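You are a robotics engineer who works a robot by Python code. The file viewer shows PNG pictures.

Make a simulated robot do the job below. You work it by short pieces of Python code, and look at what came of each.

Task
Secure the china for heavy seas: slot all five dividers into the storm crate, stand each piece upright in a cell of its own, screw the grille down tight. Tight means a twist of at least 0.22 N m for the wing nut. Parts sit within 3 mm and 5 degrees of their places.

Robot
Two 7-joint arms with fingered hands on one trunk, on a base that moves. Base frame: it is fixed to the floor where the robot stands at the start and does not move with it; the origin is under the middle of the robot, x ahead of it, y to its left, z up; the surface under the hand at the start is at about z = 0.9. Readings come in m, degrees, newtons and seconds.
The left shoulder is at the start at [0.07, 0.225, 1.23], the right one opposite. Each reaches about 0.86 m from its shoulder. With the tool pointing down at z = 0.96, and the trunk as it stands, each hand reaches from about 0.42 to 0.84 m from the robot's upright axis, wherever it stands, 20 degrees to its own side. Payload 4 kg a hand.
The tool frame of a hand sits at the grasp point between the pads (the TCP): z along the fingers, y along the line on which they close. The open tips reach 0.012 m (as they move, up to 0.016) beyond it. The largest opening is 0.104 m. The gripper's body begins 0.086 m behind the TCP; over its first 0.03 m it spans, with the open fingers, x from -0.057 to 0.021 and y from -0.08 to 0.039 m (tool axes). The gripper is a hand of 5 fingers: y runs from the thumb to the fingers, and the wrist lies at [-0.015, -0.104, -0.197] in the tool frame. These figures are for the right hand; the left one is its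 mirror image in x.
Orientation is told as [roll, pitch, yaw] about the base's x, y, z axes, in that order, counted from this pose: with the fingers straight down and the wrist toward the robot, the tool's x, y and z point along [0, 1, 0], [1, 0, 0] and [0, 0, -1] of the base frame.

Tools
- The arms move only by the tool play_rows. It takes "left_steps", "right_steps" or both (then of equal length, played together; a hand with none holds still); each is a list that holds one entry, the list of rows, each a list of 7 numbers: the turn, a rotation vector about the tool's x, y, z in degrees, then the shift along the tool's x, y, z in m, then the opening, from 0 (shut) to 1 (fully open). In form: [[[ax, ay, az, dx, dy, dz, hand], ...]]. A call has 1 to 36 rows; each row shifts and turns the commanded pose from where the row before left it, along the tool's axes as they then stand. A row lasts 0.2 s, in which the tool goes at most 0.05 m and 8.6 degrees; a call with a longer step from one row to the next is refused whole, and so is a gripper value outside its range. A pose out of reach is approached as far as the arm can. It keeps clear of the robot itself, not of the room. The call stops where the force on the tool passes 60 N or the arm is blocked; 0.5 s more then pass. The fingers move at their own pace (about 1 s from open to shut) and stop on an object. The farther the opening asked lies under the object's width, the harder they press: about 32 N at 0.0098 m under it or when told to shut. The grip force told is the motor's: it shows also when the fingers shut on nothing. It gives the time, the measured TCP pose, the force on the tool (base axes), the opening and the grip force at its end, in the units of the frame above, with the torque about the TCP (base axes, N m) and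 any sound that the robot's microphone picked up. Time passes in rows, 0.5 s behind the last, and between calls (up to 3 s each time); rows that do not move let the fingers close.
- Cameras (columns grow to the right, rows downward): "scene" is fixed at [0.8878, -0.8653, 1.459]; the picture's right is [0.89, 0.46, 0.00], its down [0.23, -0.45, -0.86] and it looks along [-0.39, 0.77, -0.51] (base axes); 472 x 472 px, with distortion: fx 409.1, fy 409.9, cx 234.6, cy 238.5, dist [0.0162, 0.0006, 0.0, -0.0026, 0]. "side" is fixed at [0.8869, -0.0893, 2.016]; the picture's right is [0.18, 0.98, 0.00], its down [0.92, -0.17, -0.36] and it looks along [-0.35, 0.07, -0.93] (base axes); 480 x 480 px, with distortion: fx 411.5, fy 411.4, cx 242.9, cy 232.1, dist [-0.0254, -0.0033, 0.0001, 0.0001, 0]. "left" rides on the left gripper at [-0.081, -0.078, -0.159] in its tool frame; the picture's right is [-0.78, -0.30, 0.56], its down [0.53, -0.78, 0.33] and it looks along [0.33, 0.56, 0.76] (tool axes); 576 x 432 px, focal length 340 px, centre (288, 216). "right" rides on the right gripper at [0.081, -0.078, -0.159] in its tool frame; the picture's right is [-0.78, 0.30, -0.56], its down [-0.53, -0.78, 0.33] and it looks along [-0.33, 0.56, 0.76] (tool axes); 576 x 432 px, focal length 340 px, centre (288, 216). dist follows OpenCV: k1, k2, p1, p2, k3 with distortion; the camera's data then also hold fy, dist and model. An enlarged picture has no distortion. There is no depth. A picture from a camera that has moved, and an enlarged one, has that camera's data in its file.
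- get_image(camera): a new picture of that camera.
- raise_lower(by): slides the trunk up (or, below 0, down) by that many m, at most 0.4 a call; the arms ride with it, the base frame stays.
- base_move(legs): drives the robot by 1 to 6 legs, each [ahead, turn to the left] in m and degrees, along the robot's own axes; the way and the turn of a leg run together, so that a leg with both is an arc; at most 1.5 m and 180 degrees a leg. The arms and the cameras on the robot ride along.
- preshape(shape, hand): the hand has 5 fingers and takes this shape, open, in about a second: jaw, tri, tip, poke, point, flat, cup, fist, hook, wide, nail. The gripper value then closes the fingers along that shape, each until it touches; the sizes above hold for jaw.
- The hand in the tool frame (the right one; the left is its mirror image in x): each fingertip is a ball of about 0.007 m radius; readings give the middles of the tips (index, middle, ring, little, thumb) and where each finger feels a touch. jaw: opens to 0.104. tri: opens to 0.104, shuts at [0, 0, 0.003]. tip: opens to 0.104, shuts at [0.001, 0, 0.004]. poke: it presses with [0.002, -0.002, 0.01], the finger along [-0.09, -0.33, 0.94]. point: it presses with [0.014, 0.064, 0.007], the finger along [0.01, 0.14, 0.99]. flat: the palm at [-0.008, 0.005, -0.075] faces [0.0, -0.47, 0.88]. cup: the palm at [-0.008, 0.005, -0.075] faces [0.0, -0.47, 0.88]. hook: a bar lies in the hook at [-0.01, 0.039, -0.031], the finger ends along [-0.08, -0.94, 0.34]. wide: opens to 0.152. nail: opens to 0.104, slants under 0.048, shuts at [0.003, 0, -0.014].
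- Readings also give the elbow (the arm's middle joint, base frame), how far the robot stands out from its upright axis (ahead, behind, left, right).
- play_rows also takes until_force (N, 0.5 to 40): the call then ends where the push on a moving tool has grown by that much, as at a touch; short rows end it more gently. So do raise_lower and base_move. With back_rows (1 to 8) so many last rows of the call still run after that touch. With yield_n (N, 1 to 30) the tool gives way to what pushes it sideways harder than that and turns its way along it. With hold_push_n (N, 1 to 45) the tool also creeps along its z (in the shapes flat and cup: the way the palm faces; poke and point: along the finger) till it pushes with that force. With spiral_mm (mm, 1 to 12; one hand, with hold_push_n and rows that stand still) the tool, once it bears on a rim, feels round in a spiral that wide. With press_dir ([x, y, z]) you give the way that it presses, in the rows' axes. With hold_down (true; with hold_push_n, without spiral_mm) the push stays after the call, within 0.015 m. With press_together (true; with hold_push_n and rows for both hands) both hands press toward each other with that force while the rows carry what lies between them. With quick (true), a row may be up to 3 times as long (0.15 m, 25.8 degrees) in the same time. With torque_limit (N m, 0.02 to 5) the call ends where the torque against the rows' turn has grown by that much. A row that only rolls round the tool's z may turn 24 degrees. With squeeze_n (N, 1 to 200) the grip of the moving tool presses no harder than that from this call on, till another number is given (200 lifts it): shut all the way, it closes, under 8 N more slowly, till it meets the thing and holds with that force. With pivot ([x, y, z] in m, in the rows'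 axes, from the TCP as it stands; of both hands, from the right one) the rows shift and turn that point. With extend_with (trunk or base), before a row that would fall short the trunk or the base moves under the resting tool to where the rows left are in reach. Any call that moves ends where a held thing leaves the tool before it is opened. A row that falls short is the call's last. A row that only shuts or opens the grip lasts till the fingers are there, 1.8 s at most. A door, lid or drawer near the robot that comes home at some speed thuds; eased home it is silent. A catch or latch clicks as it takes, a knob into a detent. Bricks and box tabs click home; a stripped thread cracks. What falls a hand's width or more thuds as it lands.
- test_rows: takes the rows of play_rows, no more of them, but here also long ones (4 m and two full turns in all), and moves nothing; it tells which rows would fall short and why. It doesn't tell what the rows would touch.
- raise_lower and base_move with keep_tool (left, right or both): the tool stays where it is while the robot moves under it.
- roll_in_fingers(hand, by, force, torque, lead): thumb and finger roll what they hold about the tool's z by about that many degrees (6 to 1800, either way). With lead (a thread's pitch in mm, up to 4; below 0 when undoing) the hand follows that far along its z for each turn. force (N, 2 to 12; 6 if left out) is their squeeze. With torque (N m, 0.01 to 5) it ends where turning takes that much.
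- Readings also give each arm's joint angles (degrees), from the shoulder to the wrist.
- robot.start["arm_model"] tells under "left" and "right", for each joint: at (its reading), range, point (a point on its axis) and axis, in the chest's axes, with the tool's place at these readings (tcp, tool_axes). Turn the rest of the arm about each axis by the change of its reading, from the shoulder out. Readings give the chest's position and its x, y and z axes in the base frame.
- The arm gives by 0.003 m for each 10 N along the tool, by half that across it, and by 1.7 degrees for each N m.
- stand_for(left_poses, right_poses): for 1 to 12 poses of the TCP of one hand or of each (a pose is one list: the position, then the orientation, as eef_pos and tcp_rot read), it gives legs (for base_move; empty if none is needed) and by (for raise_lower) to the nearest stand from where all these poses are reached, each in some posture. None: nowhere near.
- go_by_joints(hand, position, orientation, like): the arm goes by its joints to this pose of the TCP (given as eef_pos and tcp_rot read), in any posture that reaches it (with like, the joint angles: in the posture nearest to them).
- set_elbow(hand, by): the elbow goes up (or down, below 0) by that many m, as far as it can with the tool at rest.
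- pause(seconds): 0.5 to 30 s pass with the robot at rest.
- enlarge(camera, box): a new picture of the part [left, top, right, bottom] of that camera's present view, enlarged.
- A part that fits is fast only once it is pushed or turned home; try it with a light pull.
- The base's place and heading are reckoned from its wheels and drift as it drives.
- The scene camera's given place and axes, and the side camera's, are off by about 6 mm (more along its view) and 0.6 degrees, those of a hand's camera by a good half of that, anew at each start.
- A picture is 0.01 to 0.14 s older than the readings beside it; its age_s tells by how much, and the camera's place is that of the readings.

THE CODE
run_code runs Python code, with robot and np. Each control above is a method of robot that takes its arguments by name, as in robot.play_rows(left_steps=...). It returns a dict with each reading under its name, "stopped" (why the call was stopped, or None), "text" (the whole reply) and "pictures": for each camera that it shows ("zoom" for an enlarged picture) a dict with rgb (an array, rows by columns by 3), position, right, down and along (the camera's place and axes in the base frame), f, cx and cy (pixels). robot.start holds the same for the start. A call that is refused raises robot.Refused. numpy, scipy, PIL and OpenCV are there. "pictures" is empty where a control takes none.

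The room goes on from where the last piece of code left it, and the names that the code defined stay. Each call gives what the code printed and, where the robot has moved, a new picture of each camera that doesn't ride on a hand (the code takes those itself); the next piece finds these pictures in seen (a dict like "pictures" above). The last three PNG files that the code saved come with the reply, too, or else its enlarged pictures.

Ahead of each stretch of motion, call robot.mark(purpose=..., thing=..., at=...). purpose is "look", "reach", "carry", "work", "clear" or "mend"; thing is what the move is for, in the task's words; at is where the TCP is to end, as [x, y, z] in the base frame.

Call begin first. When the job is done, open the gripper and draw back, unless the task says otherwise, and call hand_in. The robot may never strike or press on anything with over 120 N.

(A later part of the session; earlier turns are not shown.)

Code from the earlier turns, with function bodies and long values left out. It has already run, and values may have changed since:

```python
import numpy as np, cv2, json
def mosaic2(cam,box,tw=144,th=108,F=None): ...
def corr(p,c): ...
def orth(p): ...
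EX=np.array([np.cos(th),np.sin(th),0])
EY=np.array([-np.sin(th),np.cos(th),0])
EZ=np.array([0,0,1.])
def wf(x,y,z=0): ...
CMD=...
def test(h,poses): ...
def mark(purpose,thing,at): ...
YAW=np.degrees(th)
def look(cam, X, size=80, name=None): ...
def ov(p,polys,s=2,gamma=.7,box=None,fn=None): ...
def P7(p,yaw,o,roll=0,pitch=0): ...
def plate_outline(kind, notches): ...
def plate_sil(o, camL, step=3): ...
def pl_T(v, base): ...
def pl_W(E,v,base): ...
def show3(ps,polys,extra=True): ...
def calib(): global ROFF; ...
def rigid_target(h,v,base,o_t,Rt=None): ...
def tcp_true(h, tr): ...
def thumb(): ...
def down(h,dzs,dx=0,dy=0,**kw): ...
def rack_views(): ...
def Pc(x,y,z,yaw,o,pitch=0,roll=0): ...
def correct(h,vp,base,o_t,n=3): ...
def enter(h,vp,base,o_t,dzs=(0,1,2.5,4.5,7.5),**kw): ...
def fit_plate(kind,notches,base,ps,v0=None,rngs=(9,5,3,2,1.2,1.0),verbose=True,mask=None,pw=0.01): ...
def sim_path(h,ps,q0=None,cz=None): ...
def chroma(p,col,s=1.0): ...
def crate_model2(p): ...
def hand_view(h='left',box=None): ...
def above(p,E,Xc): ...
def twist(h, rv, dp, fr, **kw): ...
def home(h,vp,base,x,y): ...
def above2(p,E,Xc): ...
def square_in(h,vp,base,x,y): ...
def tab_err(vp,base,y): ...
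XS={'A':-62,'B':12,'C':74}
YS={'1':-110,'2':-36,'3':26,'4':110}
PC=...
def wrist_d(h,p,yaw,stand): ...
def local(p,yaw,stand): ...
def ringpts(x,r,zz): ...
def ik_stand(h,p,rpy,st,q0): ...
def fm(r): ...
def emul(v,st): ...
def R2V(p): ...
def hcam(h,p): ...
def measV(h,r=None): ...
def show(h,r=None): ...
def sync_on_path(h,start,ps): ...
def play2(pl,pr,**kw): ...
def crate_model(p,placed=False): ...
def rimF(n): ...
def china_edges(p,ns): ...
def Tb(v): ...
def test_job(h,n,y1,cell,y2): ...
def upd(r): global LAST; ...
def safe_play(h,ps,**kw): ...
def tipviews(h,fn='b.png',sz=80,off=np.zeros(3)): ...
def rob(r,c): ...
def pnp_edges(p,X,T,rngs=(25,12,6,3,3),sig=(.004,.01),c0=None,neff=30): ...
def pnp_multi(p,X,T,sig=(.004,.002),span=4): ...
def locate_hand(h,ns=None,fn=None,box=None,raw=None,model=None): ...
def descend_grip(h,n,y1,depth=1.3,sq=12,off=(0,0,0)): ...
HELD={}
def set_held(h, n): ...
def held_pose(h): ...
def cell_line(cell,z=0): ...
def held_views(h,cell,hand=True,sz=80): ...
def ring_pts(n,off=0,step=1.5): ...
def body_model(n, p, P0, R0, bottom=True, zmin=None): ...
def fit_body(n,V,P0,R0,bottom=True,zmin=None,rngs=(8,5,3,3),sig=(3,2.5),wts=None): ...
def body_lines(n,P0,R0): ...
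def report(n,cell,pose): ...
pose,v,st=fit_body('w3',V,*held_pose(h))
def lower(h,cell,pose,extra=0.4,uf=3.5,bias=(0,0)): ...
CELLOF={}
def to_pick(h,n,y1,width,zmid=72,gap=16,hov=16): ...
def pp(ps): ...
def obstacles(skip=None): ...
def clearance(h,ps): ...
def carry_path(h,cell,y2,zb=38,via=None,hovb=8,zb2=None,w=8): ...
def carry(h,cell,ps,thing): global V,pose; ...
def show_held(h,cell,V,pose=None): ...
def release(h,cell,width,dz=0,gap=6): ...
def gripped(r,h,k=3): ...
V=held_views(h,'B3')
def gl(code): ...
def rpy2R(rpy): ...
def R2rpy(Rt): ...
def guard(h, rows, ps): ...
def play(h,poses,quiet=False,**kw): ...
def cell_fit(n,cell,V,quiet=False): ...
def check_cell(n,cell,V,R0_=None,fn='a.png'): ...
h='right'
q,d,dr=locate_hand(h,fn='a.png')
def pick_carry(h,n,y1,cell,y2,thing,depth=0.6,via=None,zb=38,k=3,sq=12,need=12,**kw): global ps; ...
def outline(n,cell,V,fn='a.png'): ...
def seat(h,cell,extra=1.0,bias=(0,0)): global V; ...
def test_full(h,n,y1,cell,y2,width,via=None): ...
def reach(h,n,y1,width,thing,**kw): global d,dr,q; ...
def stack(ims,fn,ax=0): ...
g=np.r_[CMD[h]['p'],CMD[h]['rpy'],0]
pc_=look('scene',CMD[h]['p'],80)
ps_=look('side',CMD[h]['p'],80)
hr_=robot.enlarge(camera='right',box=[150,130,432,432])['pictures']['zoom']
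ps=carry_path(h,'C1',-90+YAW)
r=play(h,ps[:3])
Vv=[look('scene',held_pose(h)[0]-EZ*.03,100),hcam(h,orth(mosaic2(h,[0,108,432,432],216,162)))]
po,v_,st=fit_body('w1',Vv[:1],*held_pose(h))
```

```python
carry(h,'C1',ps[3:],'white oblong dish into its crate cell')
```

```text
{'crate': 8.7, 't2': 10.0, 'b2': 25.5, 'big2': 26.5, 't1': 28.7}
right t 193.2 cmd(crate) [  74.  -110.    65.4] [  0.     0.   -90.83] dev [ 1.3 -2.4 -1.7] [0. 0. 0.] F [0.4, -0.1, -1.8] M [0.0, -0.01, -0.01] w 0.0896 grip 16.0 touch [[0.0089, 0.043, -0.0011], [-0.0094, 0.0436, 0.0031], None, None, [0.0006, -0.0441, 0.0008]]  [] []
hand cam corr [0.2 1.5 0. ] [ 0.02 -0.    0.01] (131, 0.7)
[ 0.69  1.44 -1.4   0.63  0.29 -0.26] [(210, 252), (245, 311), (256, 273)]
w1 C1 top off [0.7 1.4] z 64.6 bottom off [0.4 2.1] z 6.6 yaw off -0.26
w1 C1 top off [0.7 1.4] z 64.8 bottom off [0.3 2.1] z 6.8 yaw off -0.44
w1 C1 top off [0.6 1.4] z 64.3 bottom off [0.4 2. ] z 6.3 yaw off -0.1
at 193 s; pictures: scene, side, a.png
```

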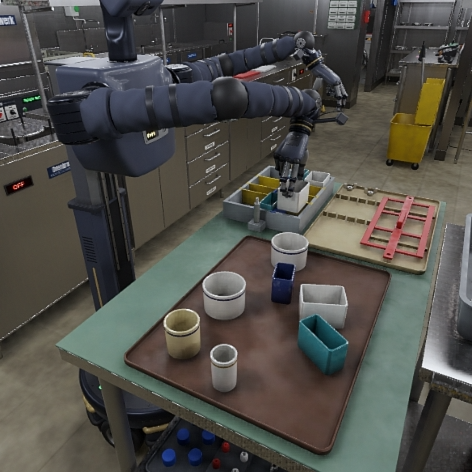

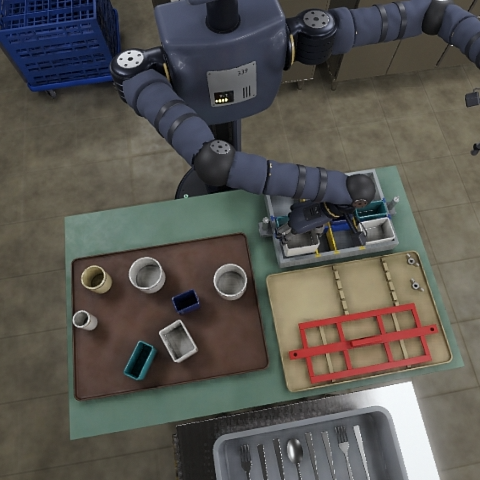

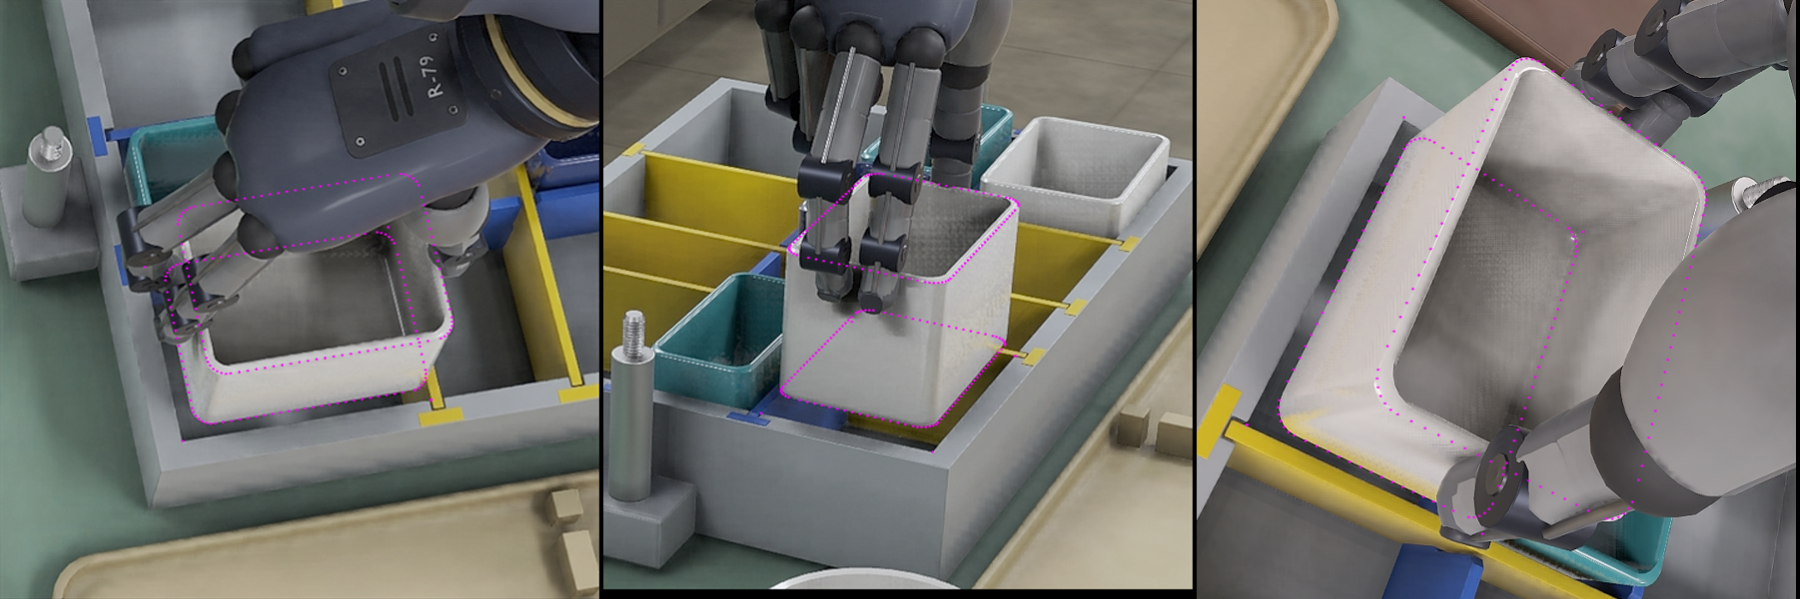

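```python
r=seat(h,'C1',extra=0.6)
```

```text
w1 C1 top off [0.7 1.4] z 64.6 bottom off [0.4 2.1] z 6.6 yaw off -0.26
right t 196.7 cmd(crate) [  73.5 -111.9   14.5] [  0.     0.   -90.57] dev [ 2.3 -0.5  0. ] [-0.1  0.  -0.1] F [0.2, 0.6, -1.4] M [-0.07, -0.01, 0.02] w 0.0918 grip 15.8 touch [[0.0089, 0.0425, 0.0002], [-0.0088, 0.043, 0.0035], None, None, [0.001, -0.0442, -0.0006]] | STOP stopped in row 10 (right hand): the force on the tool changed by as much as was asked; the commanded pose now lies on the row's line, as far along as the tool got [] []
went down 50.9 of 52.2
hand cam corr [-0.7  1.   0.3] [0.   0.01 0.03] (130, 0.68)
at 197 s; pictures: scene, side, a.png
```

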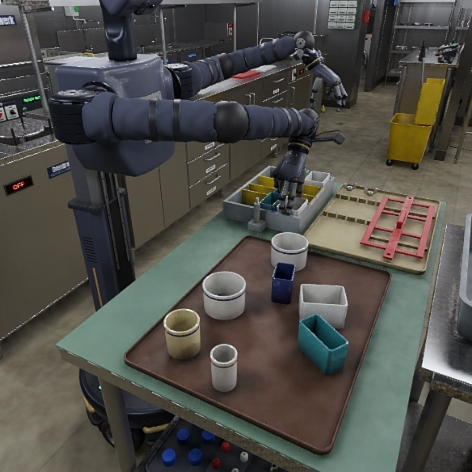

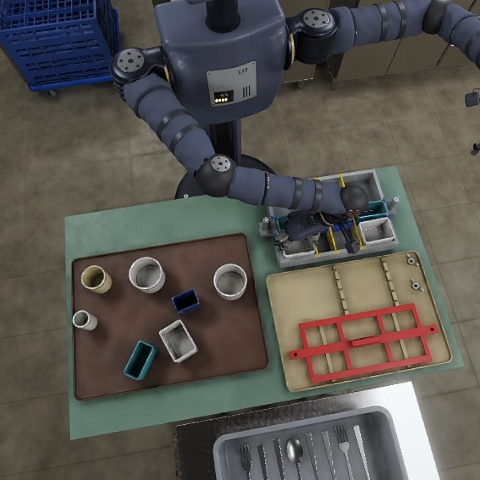

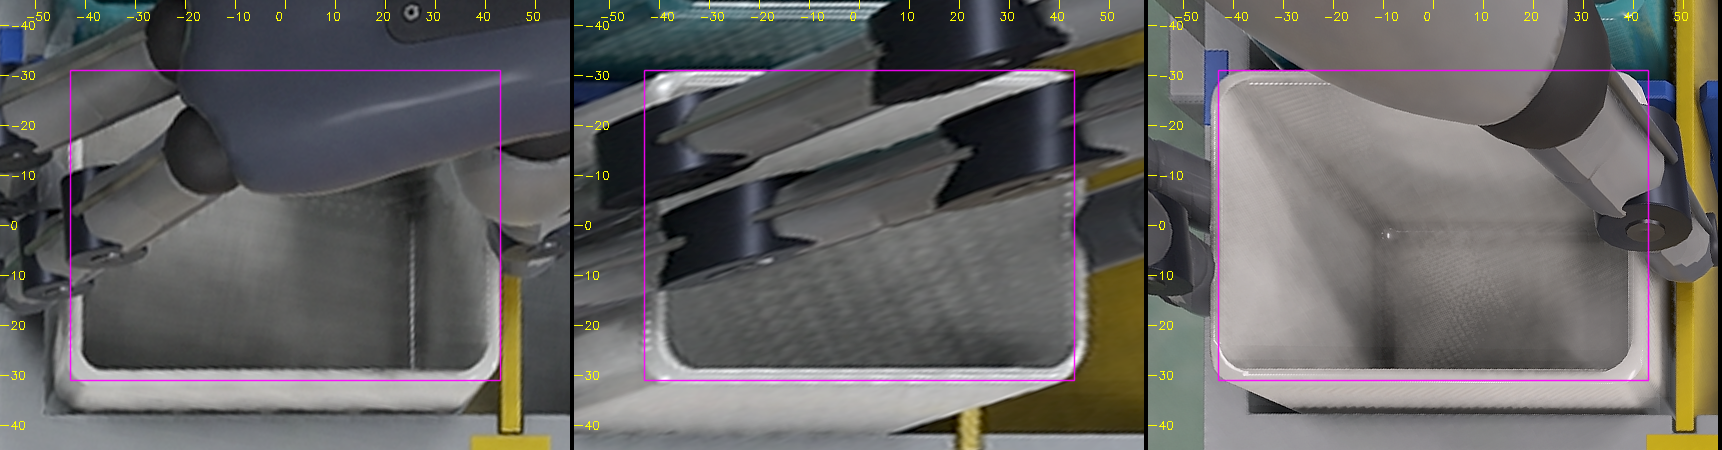

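```python
r=release(h,'C1',86,dz=0.5,gap=12)
y1=PC['b2']['yaw']-180;print(test_full(h,'b2',y1,'C2',YAW,62))
if not r.get(h+'_touch') or sum(t is not None for t in r[h+'_touch'])<2: reach(h,'b2',y1,62,'blue oblong pot',zmid=70)
```

```text
released w1 0.0944 None [0.5, 0.3, 0.9]
every row is in reach
right t 201.2 cmd(crate) [ 178.1 -429.    28.5] [  0.    0.  -76.9] dev [ 0.5 -1.2 -0.4] [ 0.   0.  -0.4] F [-1.0, -0.4, 0.6] M [0.01, 0.04, 0.02] w 0.0776 grip 0.1 touch None  [] []
locate (555, 0.67) cam corr [-0.9  0.7  0.6] [0.07 0.08 0.2 ] true-cmd [-0.   0.7 -0.9] [ 0.02  0.02 -0.23]
at 201 s; pictures: scene, side, a.png
```

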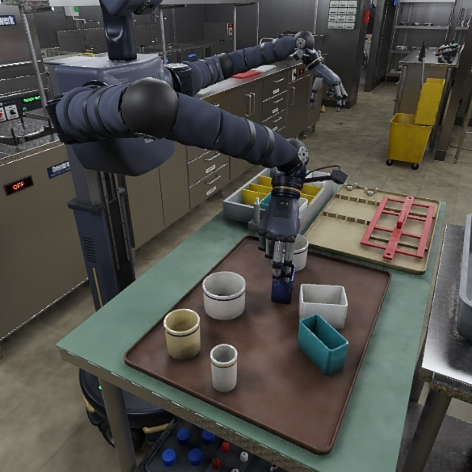

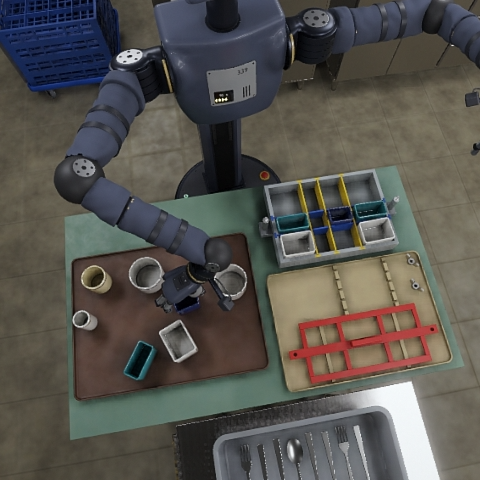

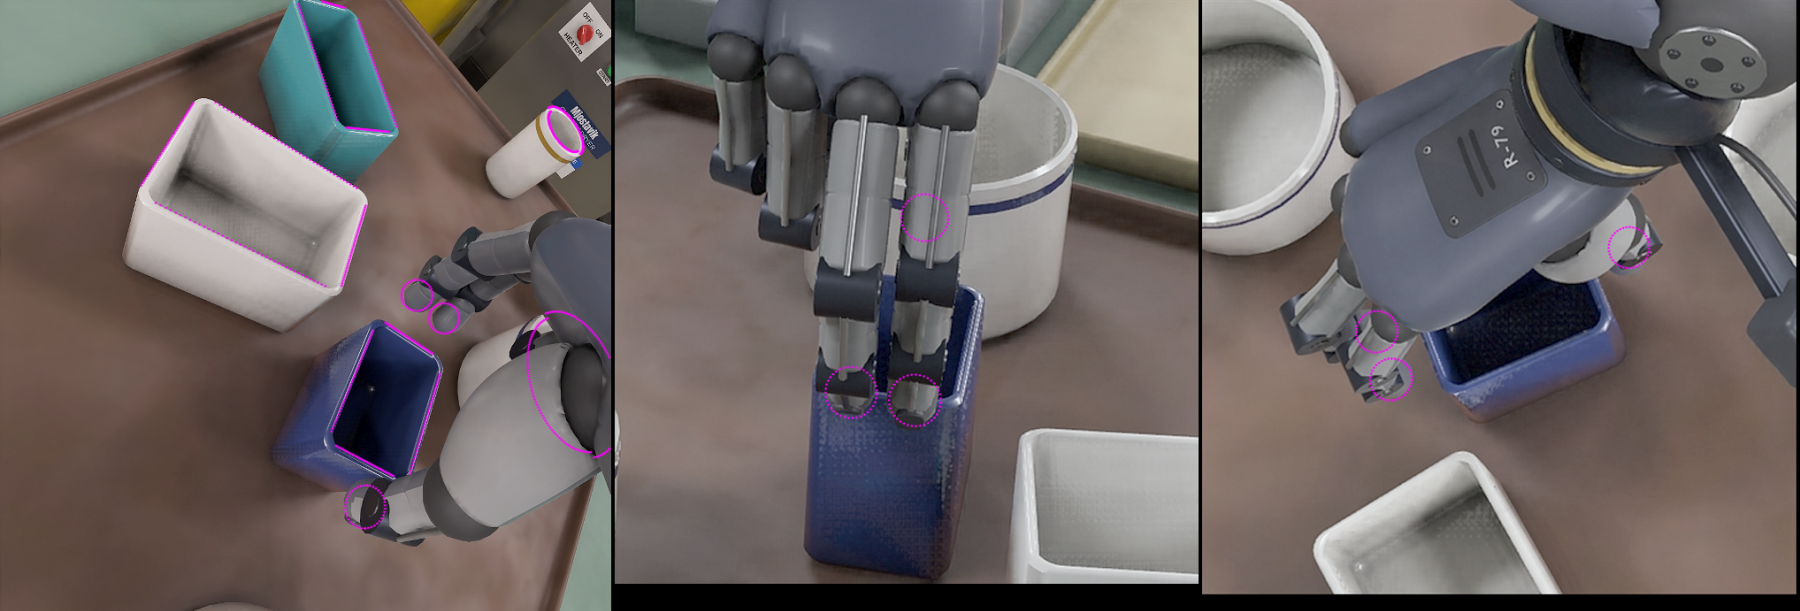

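```python
def pick_carry(h,n,y1,cell,y2,thing,depth=0.6,via=None,zb=38,k=3,sq=12,need=12,**kw):
    global ps
    r=descend_grip(h,n,y1,depth=depth,sq=sq)
    if r is not None and (not gripped(r,h,k) or r[h+'_grip_force']<sq-2):
        g=np.r_[CMD[h]['p'],CMD[h]['rpy'],0];r=play(h,[g,g],squeeze_n=sq);print(r[h+'_fingertips'])
    if not gripped(r,h,k): print('NOT GRIPPED');return
    set_held(h,n);ps=carry_path(h,cell,y2,zb=zb,via=via,**kw);cl=clearance(h,ps)
    if min([v for m,v in cl.items() if m!='crate' and m not in CELLOF]+[99])>need and min(cl.values())>6: carry(h,cell,ps,thing)
    else: print('NOT CARRIED',cl)
CMD[h]['p']+=d/1000
pick_carry(h,'b2',y1,'C2',YAW,'blue oblong pot into its crate cell',depth=2.5,zb=36)
```

```text
right t 204.4 cmd(crate) [ 178.1 -429.    10. ] [  0.    0.  -76.9] dev [ 1.1 -1.   0.2] [-0.   0.1  0. ] F [0.1, -0.5, -0.4] M [-0.02, 0.02, -0.02] w 0.0574 grip 11.8 touch [[0.008, 0.0292, 0.0034], [-0.009, 0.0289, 0.0043], None, None, [-0.0001, -0.0338, 0.0031]]  [('right_mean force', [-0.08, -0.02, -0.12])] []
[[0.0074, 0.0347, 0.0038], [-0.0093, 0.0337, 0.0039], [-0.0247, -0.0068, -0.0614], [-0.0353, -0.0077, -0.0667], [0.0001, -0.0392, 0.0032]]
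{'crate': 8.7, 'w1': 9.6, 't2': 16.9, 'b1': 17.1, 'w2': 17.4}
right t 208.7 cmd(crate) [ 74.  -36.   67.5] [ 0.    0.   -0.83] dev [ 2.  -0.7 -0.7] [-0.1  0.  -0.1] F [0.3, 0.6, -0.1] M [-0.01, 0.02, 0.0] w 0.057 grip 11.7 touch [[0.009, 0.0287, 0.0032], [-0.0092, 0.029, 0.0041], None, None, [0.0004, -0.0339, 0.0032]]  [] []
hand cam corr [0.5 1.  0.7] [-0.01 -0.    0.04] (310, 0.68)
[-0.94  1.22  0.07  0.74 -0.37 -1.  ] [(85, 122), (181, 228), (206, 216)]
b2 C2 top off [-1.   1.2] z 70.1 bottom off [-0.6  2. ] z 8.1 yaw off -1.01
b2 C2 top off [-1.   0.9] z 70.1 bottom off [-0.7  1.8] z 8.1 yaw off -1.82
b2 C2 top off [-0.8  1.3] z 70.2 bottom off [-0.6  2.2] z 8.2 yaw off -0.89
at 209 s; pictures: scene, side, a.png
```

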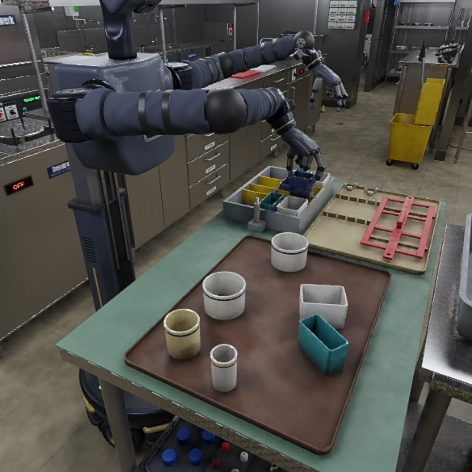

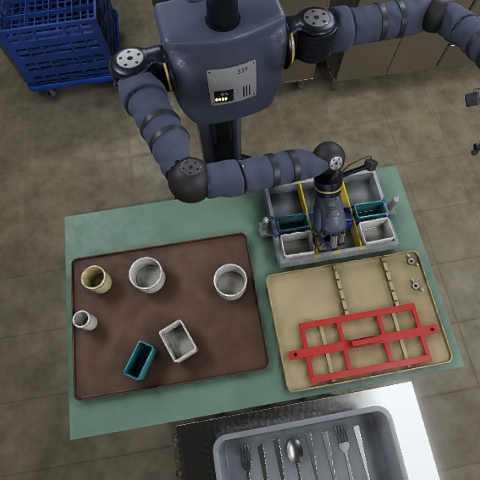

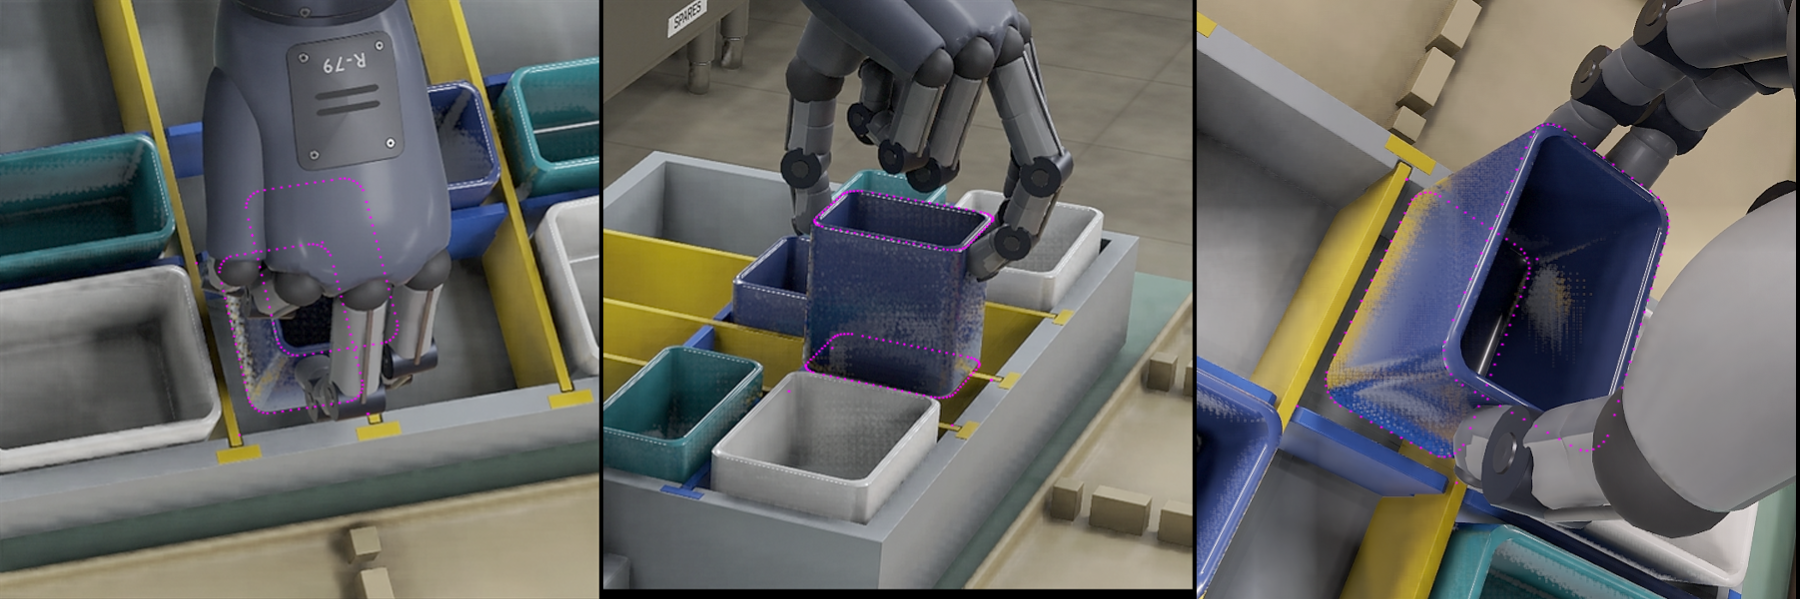

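```python
r=seat(h,'C2',extra=0.6)
```

```text
b2 C2 top off [-1.   1.2] z 70.1 bottom off [-0.6  2. ] z 8.1 yaw off -1.01
right t 211.6 cmd(crate) [ 74.7 -37.7  13.8] [0.   0.   0.18] dev [ 2.1 -1.2  1.9] [-0.2 -0.  -0.2] F [0.5, 0.3, 0.5] M [0.01, -0.02, 0.04] w 0.0563 grip 11.8 touch [[0.0089, 0.0287, 0.0041], [-0.0093, 0.0296, 0.0039], None, None, [-0.0004, -0.0341, 0.0029]]  [] []
went down 53.7 of 53.7
hand cam corr [-0.1  0.1  0.3] [-0.01  0.01  0.02] (210, 0.8)
at 212 s; pictures: scene, side, a.png
```

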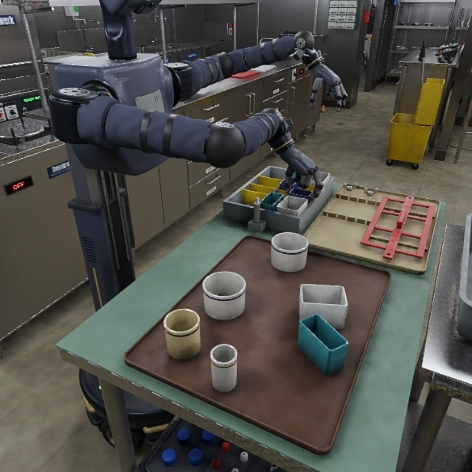

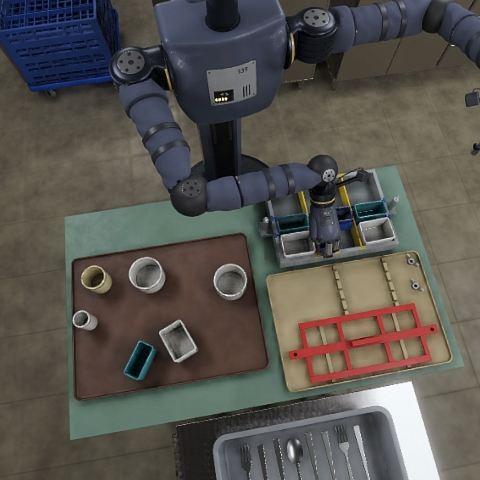

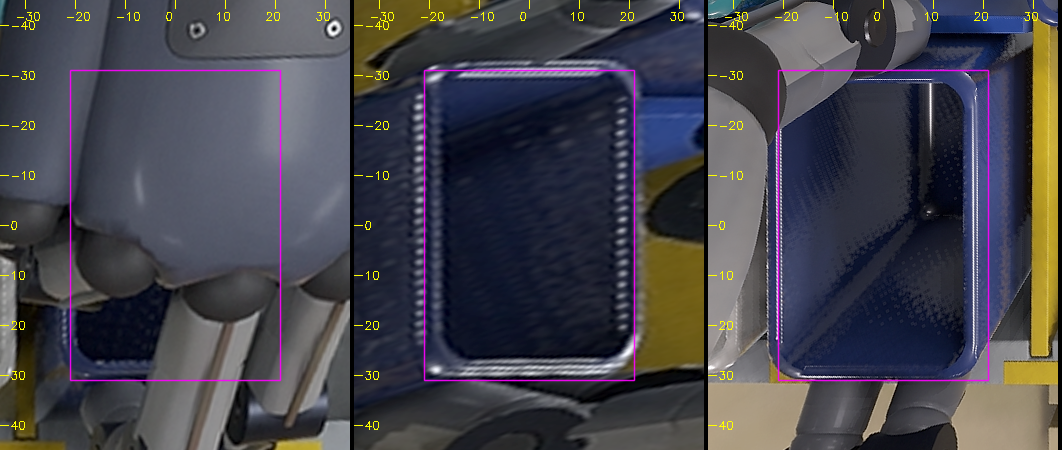

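```python
r=release(h,'C2',62,dz=0.3,gap=7)
for ya,yb in((-68.7,-90.83),(111.3,89.17),(-68.7,89.17)): print(ya,yb,test_full(h,'w2',ya,'A3',yb,62,via=(70,-120)))
```

```text
released b2 0.0681 None [-0.7, 0.3, 0.2]
-68.7 -90.83 right hand would fall short: row 27, 28, 29, 30, 31, 32, 33, 34 (row 27: the arm would meet the robot's body; short by 0.014 m and 1.0 degrees; no clear posture reaches the last pose from here; it does with the tool turned by [30.0, -1.0, 0.0] degrees about the base axes; with extend_with the robot looks for a place from which the rows are in reach)
111.3 89.17 right hand would fall short: row 7, 8, 9, 10, 11, 12, 13, 14, 15, 16, 17, 18, 19, 20, 21, 22, 23, 24, 25, 26, 27, 28, 29 (row 7: joint 7 at its end (1 is at the shoulder); short by 0.045 m and 11.0 degrees; another posture of the arm reaches the last pose; with extend_with the robot looks for a place from which the rows are in reach)
-68.7 89.17 every row is in reach
at 213 s; pictures: scene, side
```

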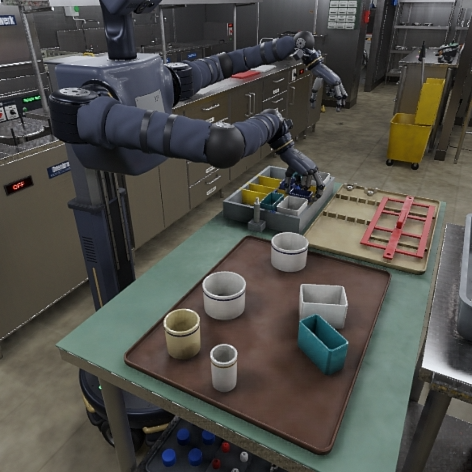

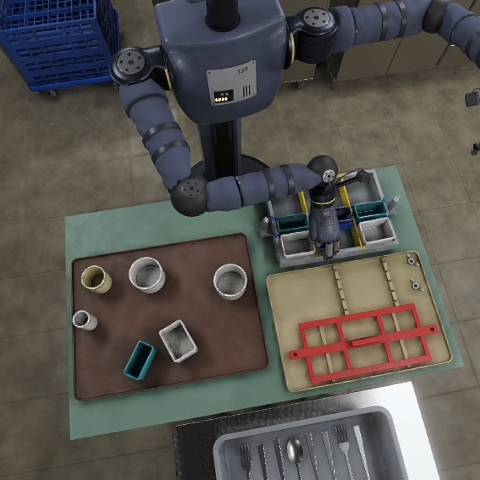

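```python
y1=PC['w2']['yaw']-90;reach(h,'w2',y1,62,'white oblong dish',zmid=68,gap=12)
```

```text
right t 216.8 cmd(crate) [ 273.3 -461.7   24.7] [  0.     0.   -68.71] dev [-0.6 -2.4  0.2] [-0.1  0.2  0.1] F [0.3, -0.3, -0.4] M [0.03, 0.01, 0.04] w 0.0728 grip 0.2 touch None  [] []
locate (204, 0.43) cam corr [-0.3  0.8  0.6] [-0.01 -0.01  0.03] true-cmd [-0.4 -1.4 -0.5] [-0.16  0.06  0.07]
at 217 s; pictures: scene, side, a.png
```

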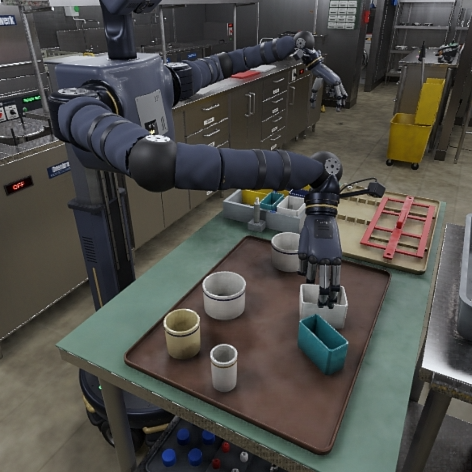

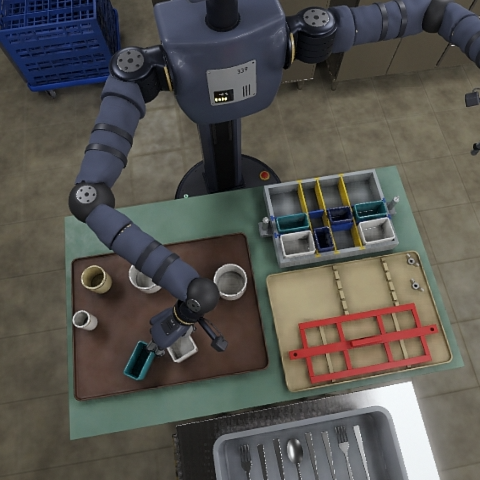

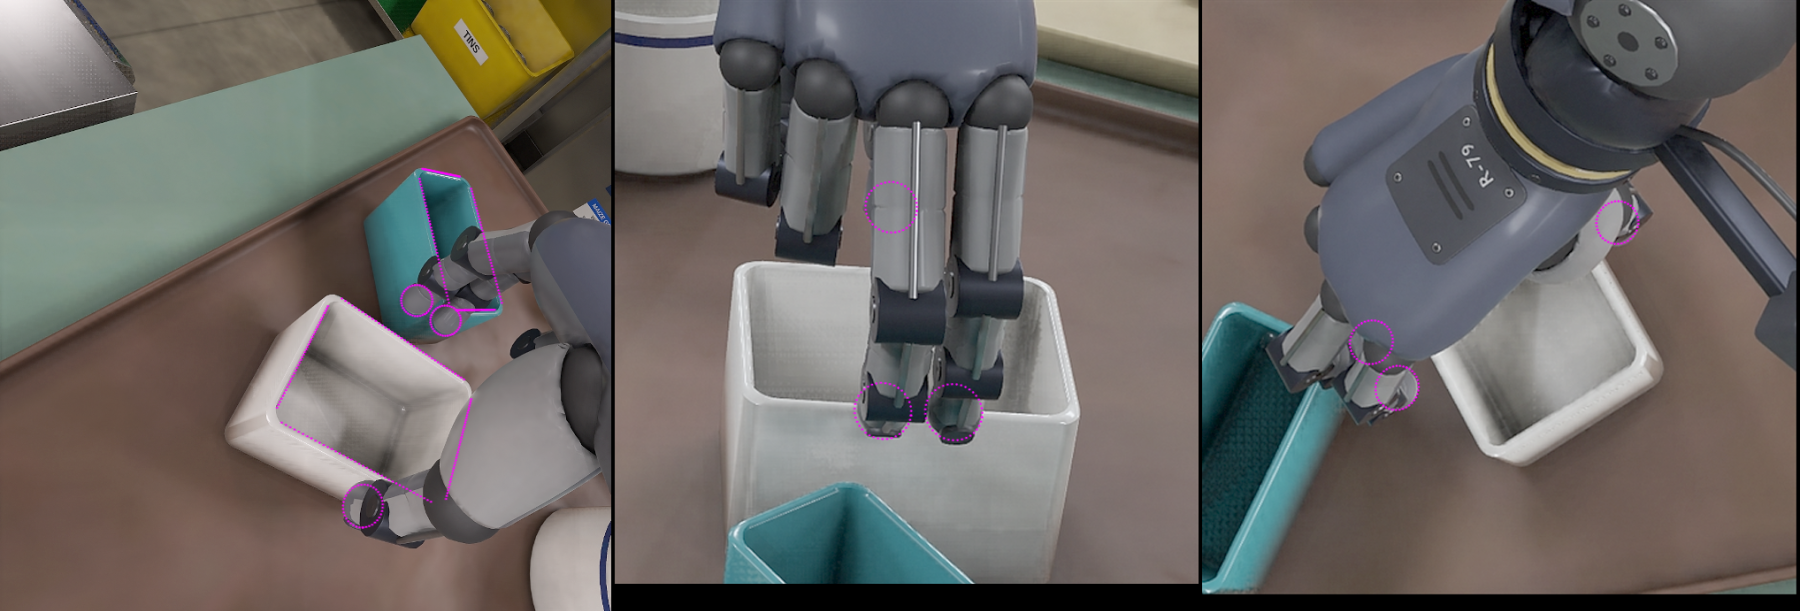

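```python
CMD[h]['p']+=d/1000
pick_carry(h,'w2',y1,'A3',90+YAW,'white oblong dish into its crate cell',depth=0.6,zb=38,via=(72,-125))
```

```text
right t 219.3 cmd(crate) [ 273.3 -461.7    8.1] [  0.     0.   -68.71] dev [ 1.6 -0.2  1.5] [-0.1  0.2  0.1] F [-0.4, -0.4, -0.3] M [0.01, 0.03, 0.04] w 0.0579 grip 11.8 touch [[0.0099, 0.0311, 0.004], [-0.0086, 0.0312, 0.0041], None, None, [-0.0002, -0.0314, 0.0031]]  [('right_mean force', [0.11, 0.07, -0.23])] []
[[0.0092, 0.0361, 0.0039], [-0.0096, 0.037, 0.0044], [-0.0249, -0.0062, -0.058], [-0.0362, -0.0084, -0.0641], [0.0, -0.037, 0.0031]]
{'crate': 8.7, 'b1': 9.6, 't3': 17.1, 'b2': 21.0, 't2': 25.0}
right t 225.5 cmd(crate) [-62.   26.   65.4] [ 0.    0.   89.17] dev [1.9 0.3 0.7] [ 0.1 -0.1 -0.3] F [0.7, 0.4, -2.1] M [0.01, -0.02, -0.02] w 0.0574 grip 12.1 touch [[0.0087, 0.0305, 0.0041], [-0.0085, 0.0305, 0.0042], None, None, [0.0017, -0.0311, 0.0033]]  [] []
hand cam corr [ 1.4 -1.7  1.2] [-0.01 -0.03  0.02] (243, 0.73)
[ 2.81  1.27 -1.38 -0.08 -0.38 -1.15] [(185, 236), (214, 322), (139, 165)]
w2 A3 top off [2.8 1.3] z 64.6 bottom off [3.2 1.2] z 6.6 yaw off -1.15
w2 A3 top off [3.3 1.1] z 65.1 bottom off [3.9 1.3] z 7.1 yaw off -0.9
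w2 A3 top off [ 2.3 -2.7] z 65.1 bottom off [ 2.8 -2.6] z 7.1 yaw off -0.67
at 226 s; pictures: scene, side, a.png
```

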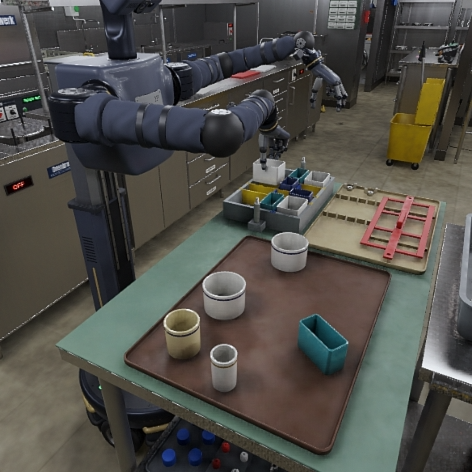

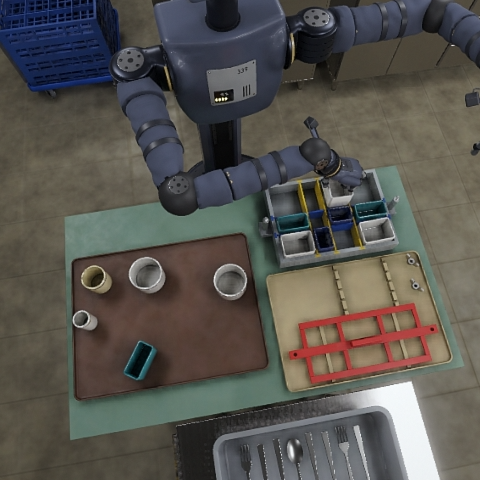

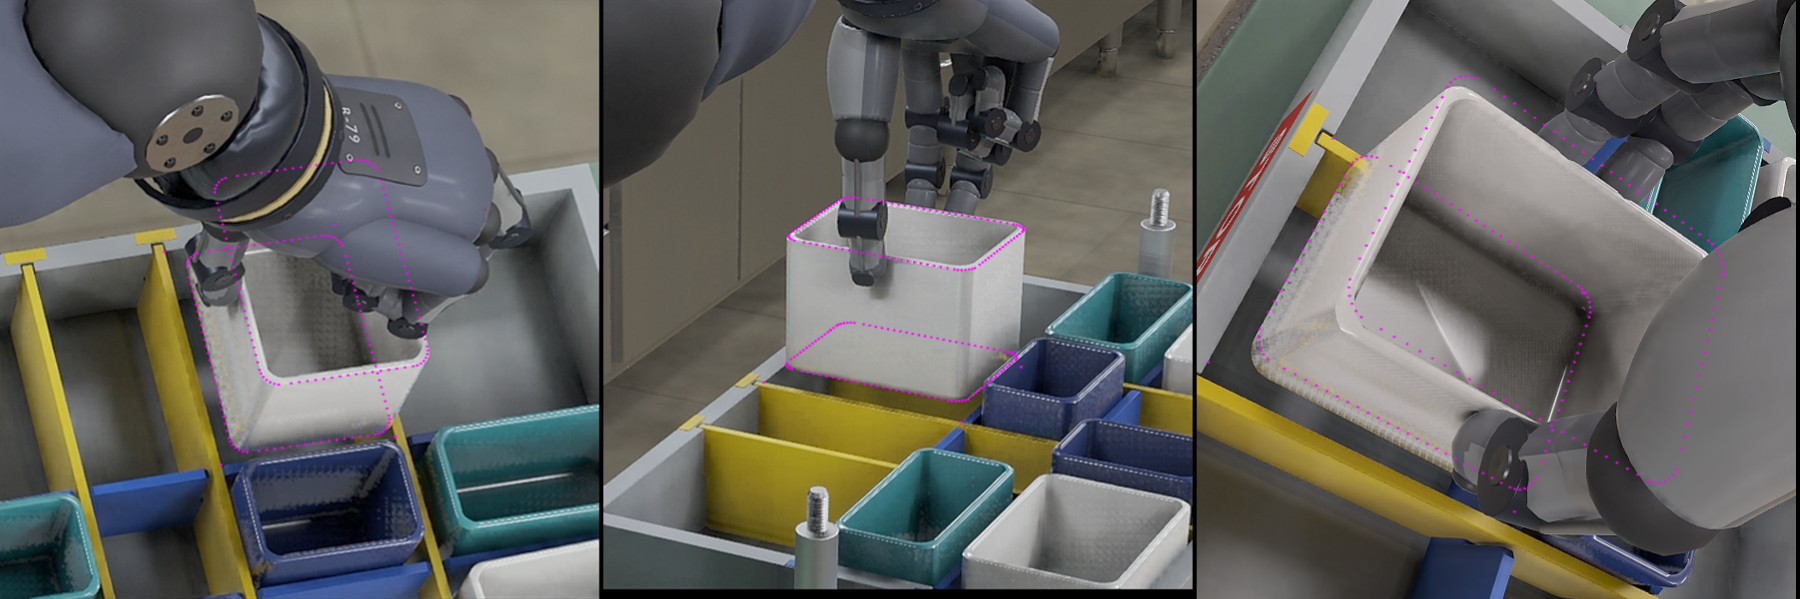

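```python
pose,v_,st=fit_body('w2',V[:2],*pose);print(st);report('w2','A3',pose)
for c0 in([0,0,0,0,0,0],[0,.004,0,0,0,0],[0.001,.003,0,0,0,0]):
    cc,_,st=pnp_edges(V[2],*crate_model2(V[2]),(4,3,3),(.003,.001),c0=c0);q2=corr(V[2],cc);print((cc[:3]*1000).round(1),st)
    P_=pose[0]+cc[:3]-[0,.004,0];po,v_,st=fit_body('w2',[q2],P_,pose[1]);print(st,end='');report('w2','A3',po)
ov(q2,[crate_model2(q2)[0]]+body_lines('w2',*pose),.85,fn='a.png');
```

```text
[(206, 244), (226, 316)]
w2 A3 top off [3.3 1.1] z 65.1 bottom off [3.9 1.3] z 7.1 yaw off -0.9
[ 0.  -0.1  0.4] (255, 0.67)
[(240, 246)]w2 A3 top off [ 2.2 -2.9] z 65.7 bottom off [ 2.7 -2.7] z 7.7 yaw off -0.7
[ 0.2  3.8 -0.4] (397, 0.67)
[(240, 246)]w2 A3 top off [2.3 1. ] z 65.0 bottom off [2.9 1.2] z 7.0 yaw off -0.7
[ 0.2  3.8 -0.4] (398, 0.68)
[(240, 245)]w2 A3 top off [2.4 1. ] z 65.0 bottom off [2.9 1.2] z 7.0 yaw off -0.7
at 226 s; pictures: a.png
```

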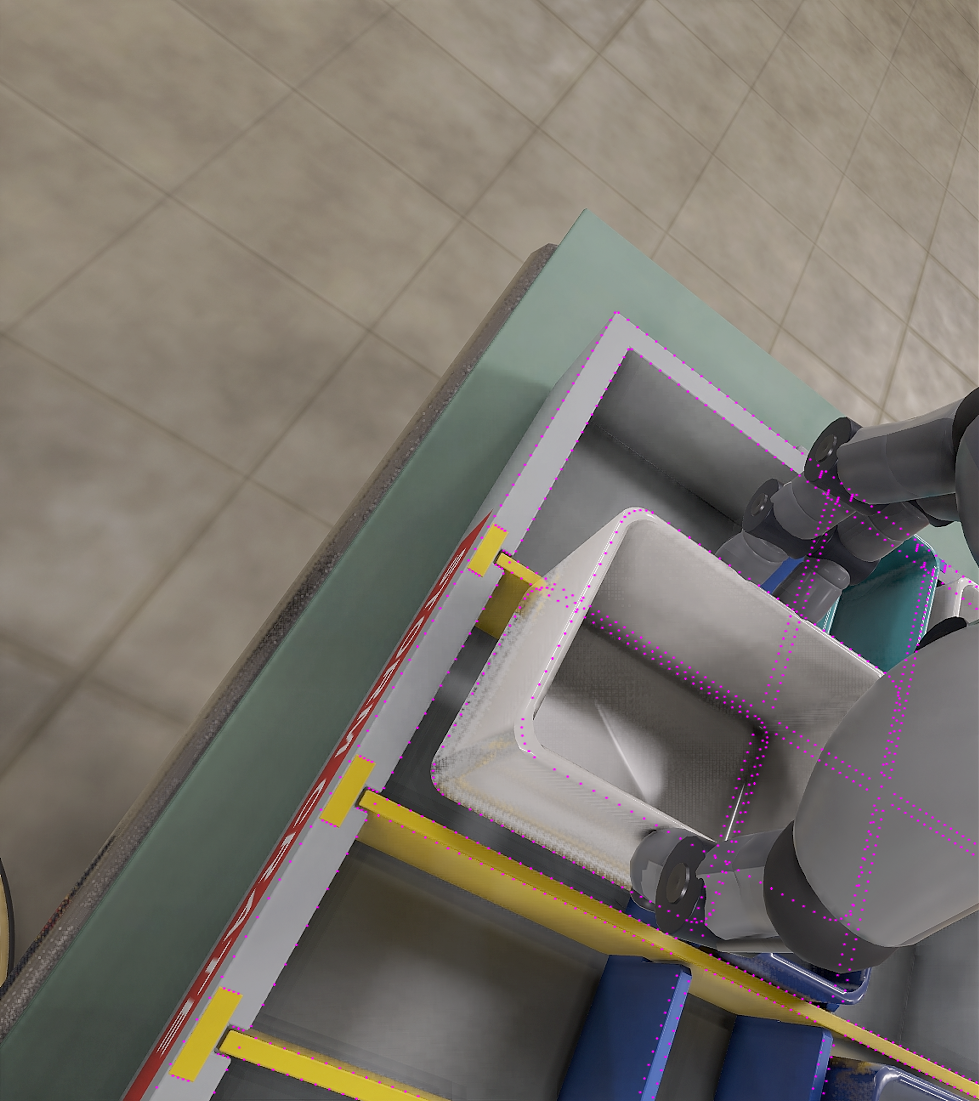

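```python
def lower(h,cell,pose,extra=0.4,uf=3.5,bias=(0,0)):
    n=HELD[h]['n'];t,b,zb,yw=report(n,cell,pose);c=np.r_[CMD[h]['p'],CMD[h]['rpy'],CMD[h]['o']];D=zb+45+extra
    d=-(0.35*t+0.65*b)+np.array(bias);ps=[]
    dz=([.7,2.5,6] if np.abs(d).max()>2.2 else [2,6])+list(np.linspace(6,D-4,6)[1:])+[D-2,D-.8,D]
    for i,z in enumerate(dz):
        s=min(1,(i+1)/2);q=c.copy();q[:3]+=(-z*EZ+s*d[0]*EX+s*d[1]*EY)/1000;q[5]-=s*yw;ps.append(q)
    r=play(h,ps,until_force=uf);print('went down',round((c[2]-CMD[h]['p'][2])*1000,1),'of',round(D,1));return r
def hand_view(h='left',box=None):
    raw=orth(mosaic2(h,box or ([192,0,576,432] if h=='left' else [0,0,384,432]),192,144));p=hcam(h,raw);M=crate_model2(p);res=[]
    for c0 in([0,0],[0,.003],[0,-.003],[.003,0],[-.003,0]):
        try: cc,_,st=pnp_edges(p,*M,(6,4,3,3),(.002,.001),c0=c0+[0,0,0,0]);res.append((st[0],cc,st))
        except Exception as e: pass
    _,cc,st=max(res,key=lambda x:x[0]);print('hand cam corr',(cc[:3]*1000).round(1),np.degrees(cc[3:]).round(2),st);return corr(p,cc)
r=seat(h,'A3',extra=0.8,bias=(0.4,0))
```

```text
w2 A3 top off [3.3 1.1] z 65.1 bottom off [3.9 1.3] z 7.1 yaw off -0.9
right t 228.6 cmd(crate) [-65.3  24.8  12.5] [ 0.    0.   90.07] dev [2.6 0.2 2.7] [ 0.1 -0.2 -0.3] F [0.2, 0.0, 2.0] M [-0.02, 0.02, 0.03] w 0.0569 grip 11.9 touch [[0.009, 0.0306, 0.0037], [-0.0082, 0.0314, 0.0044], None, None, [-0.0002, -0.0314, 0.0031]]  [] []
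went down 52.9 of 52.9
hand cam corr [ 0.7  1.6 -0.7] [0.02 0.01 0.02] (232, 0.76)
at 229 s; pictures: scene, side, a.png
```

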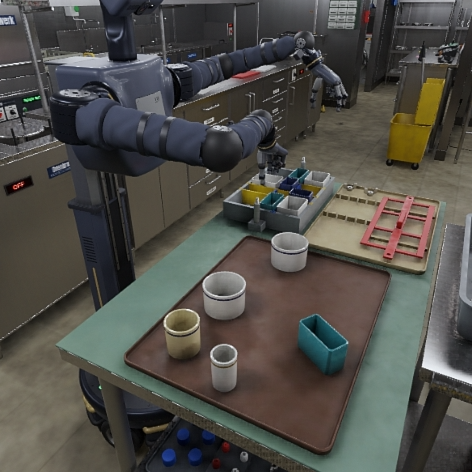

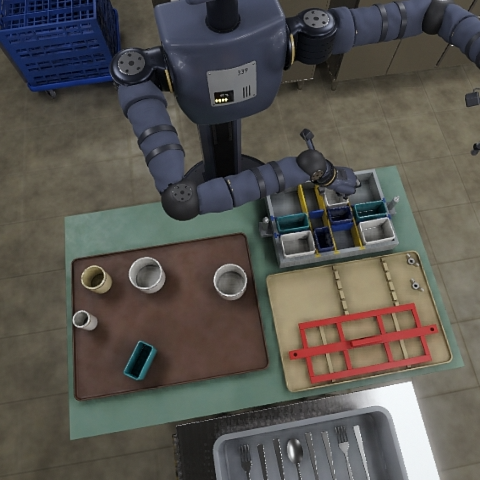

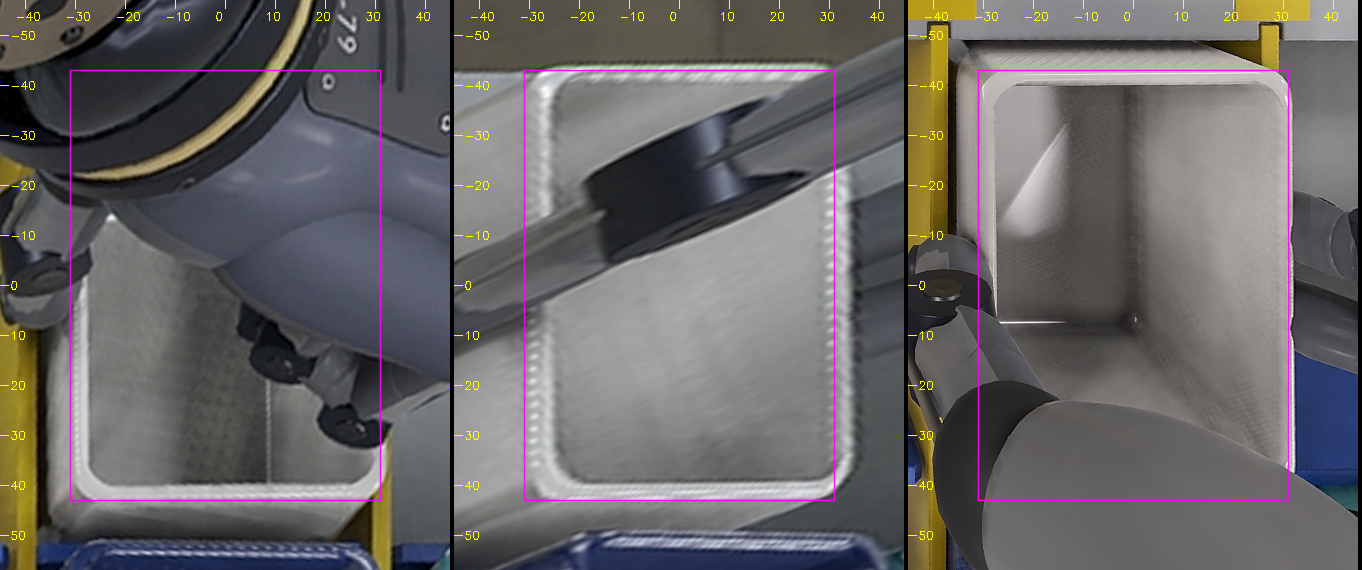

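```python
r=release(h,'A3',62,dz=0,gap=7)
y1=PC['t1']['yaw'];t_=test_full(h,'t1',y1,'A2',YAW,86,via=(60,-115));print(t_)
if t_.startswith('every'): reach(h,'t1',y1,86,'teal oblong dish',zmid=72,gap=14)
```

```text
released w2 0.0693 None [-0.9, -0.1, 0.0]
every row is in reach
right t 234.8 cmd(crate) [ 304.1 -561.6   24.6] [  0.     0.   -33.63] dev [ 1.  -0.9  1.2] [-0.3  0.1 -0.1] F [0.4, -0.7, 0.2] M [0.02, -0.02, -0.02] w 0.0983 grip 0.1 touch None  [] []
locate (140, 0.32) cam corr [-0.2 -0.  -0.8] [ 0.02 -0.02  0.04] true-cmd [ 0.6 -0.2  0.2] [-0.3  -0.09  0.05]
at 235 s; pictures: scene, side, a.png
```

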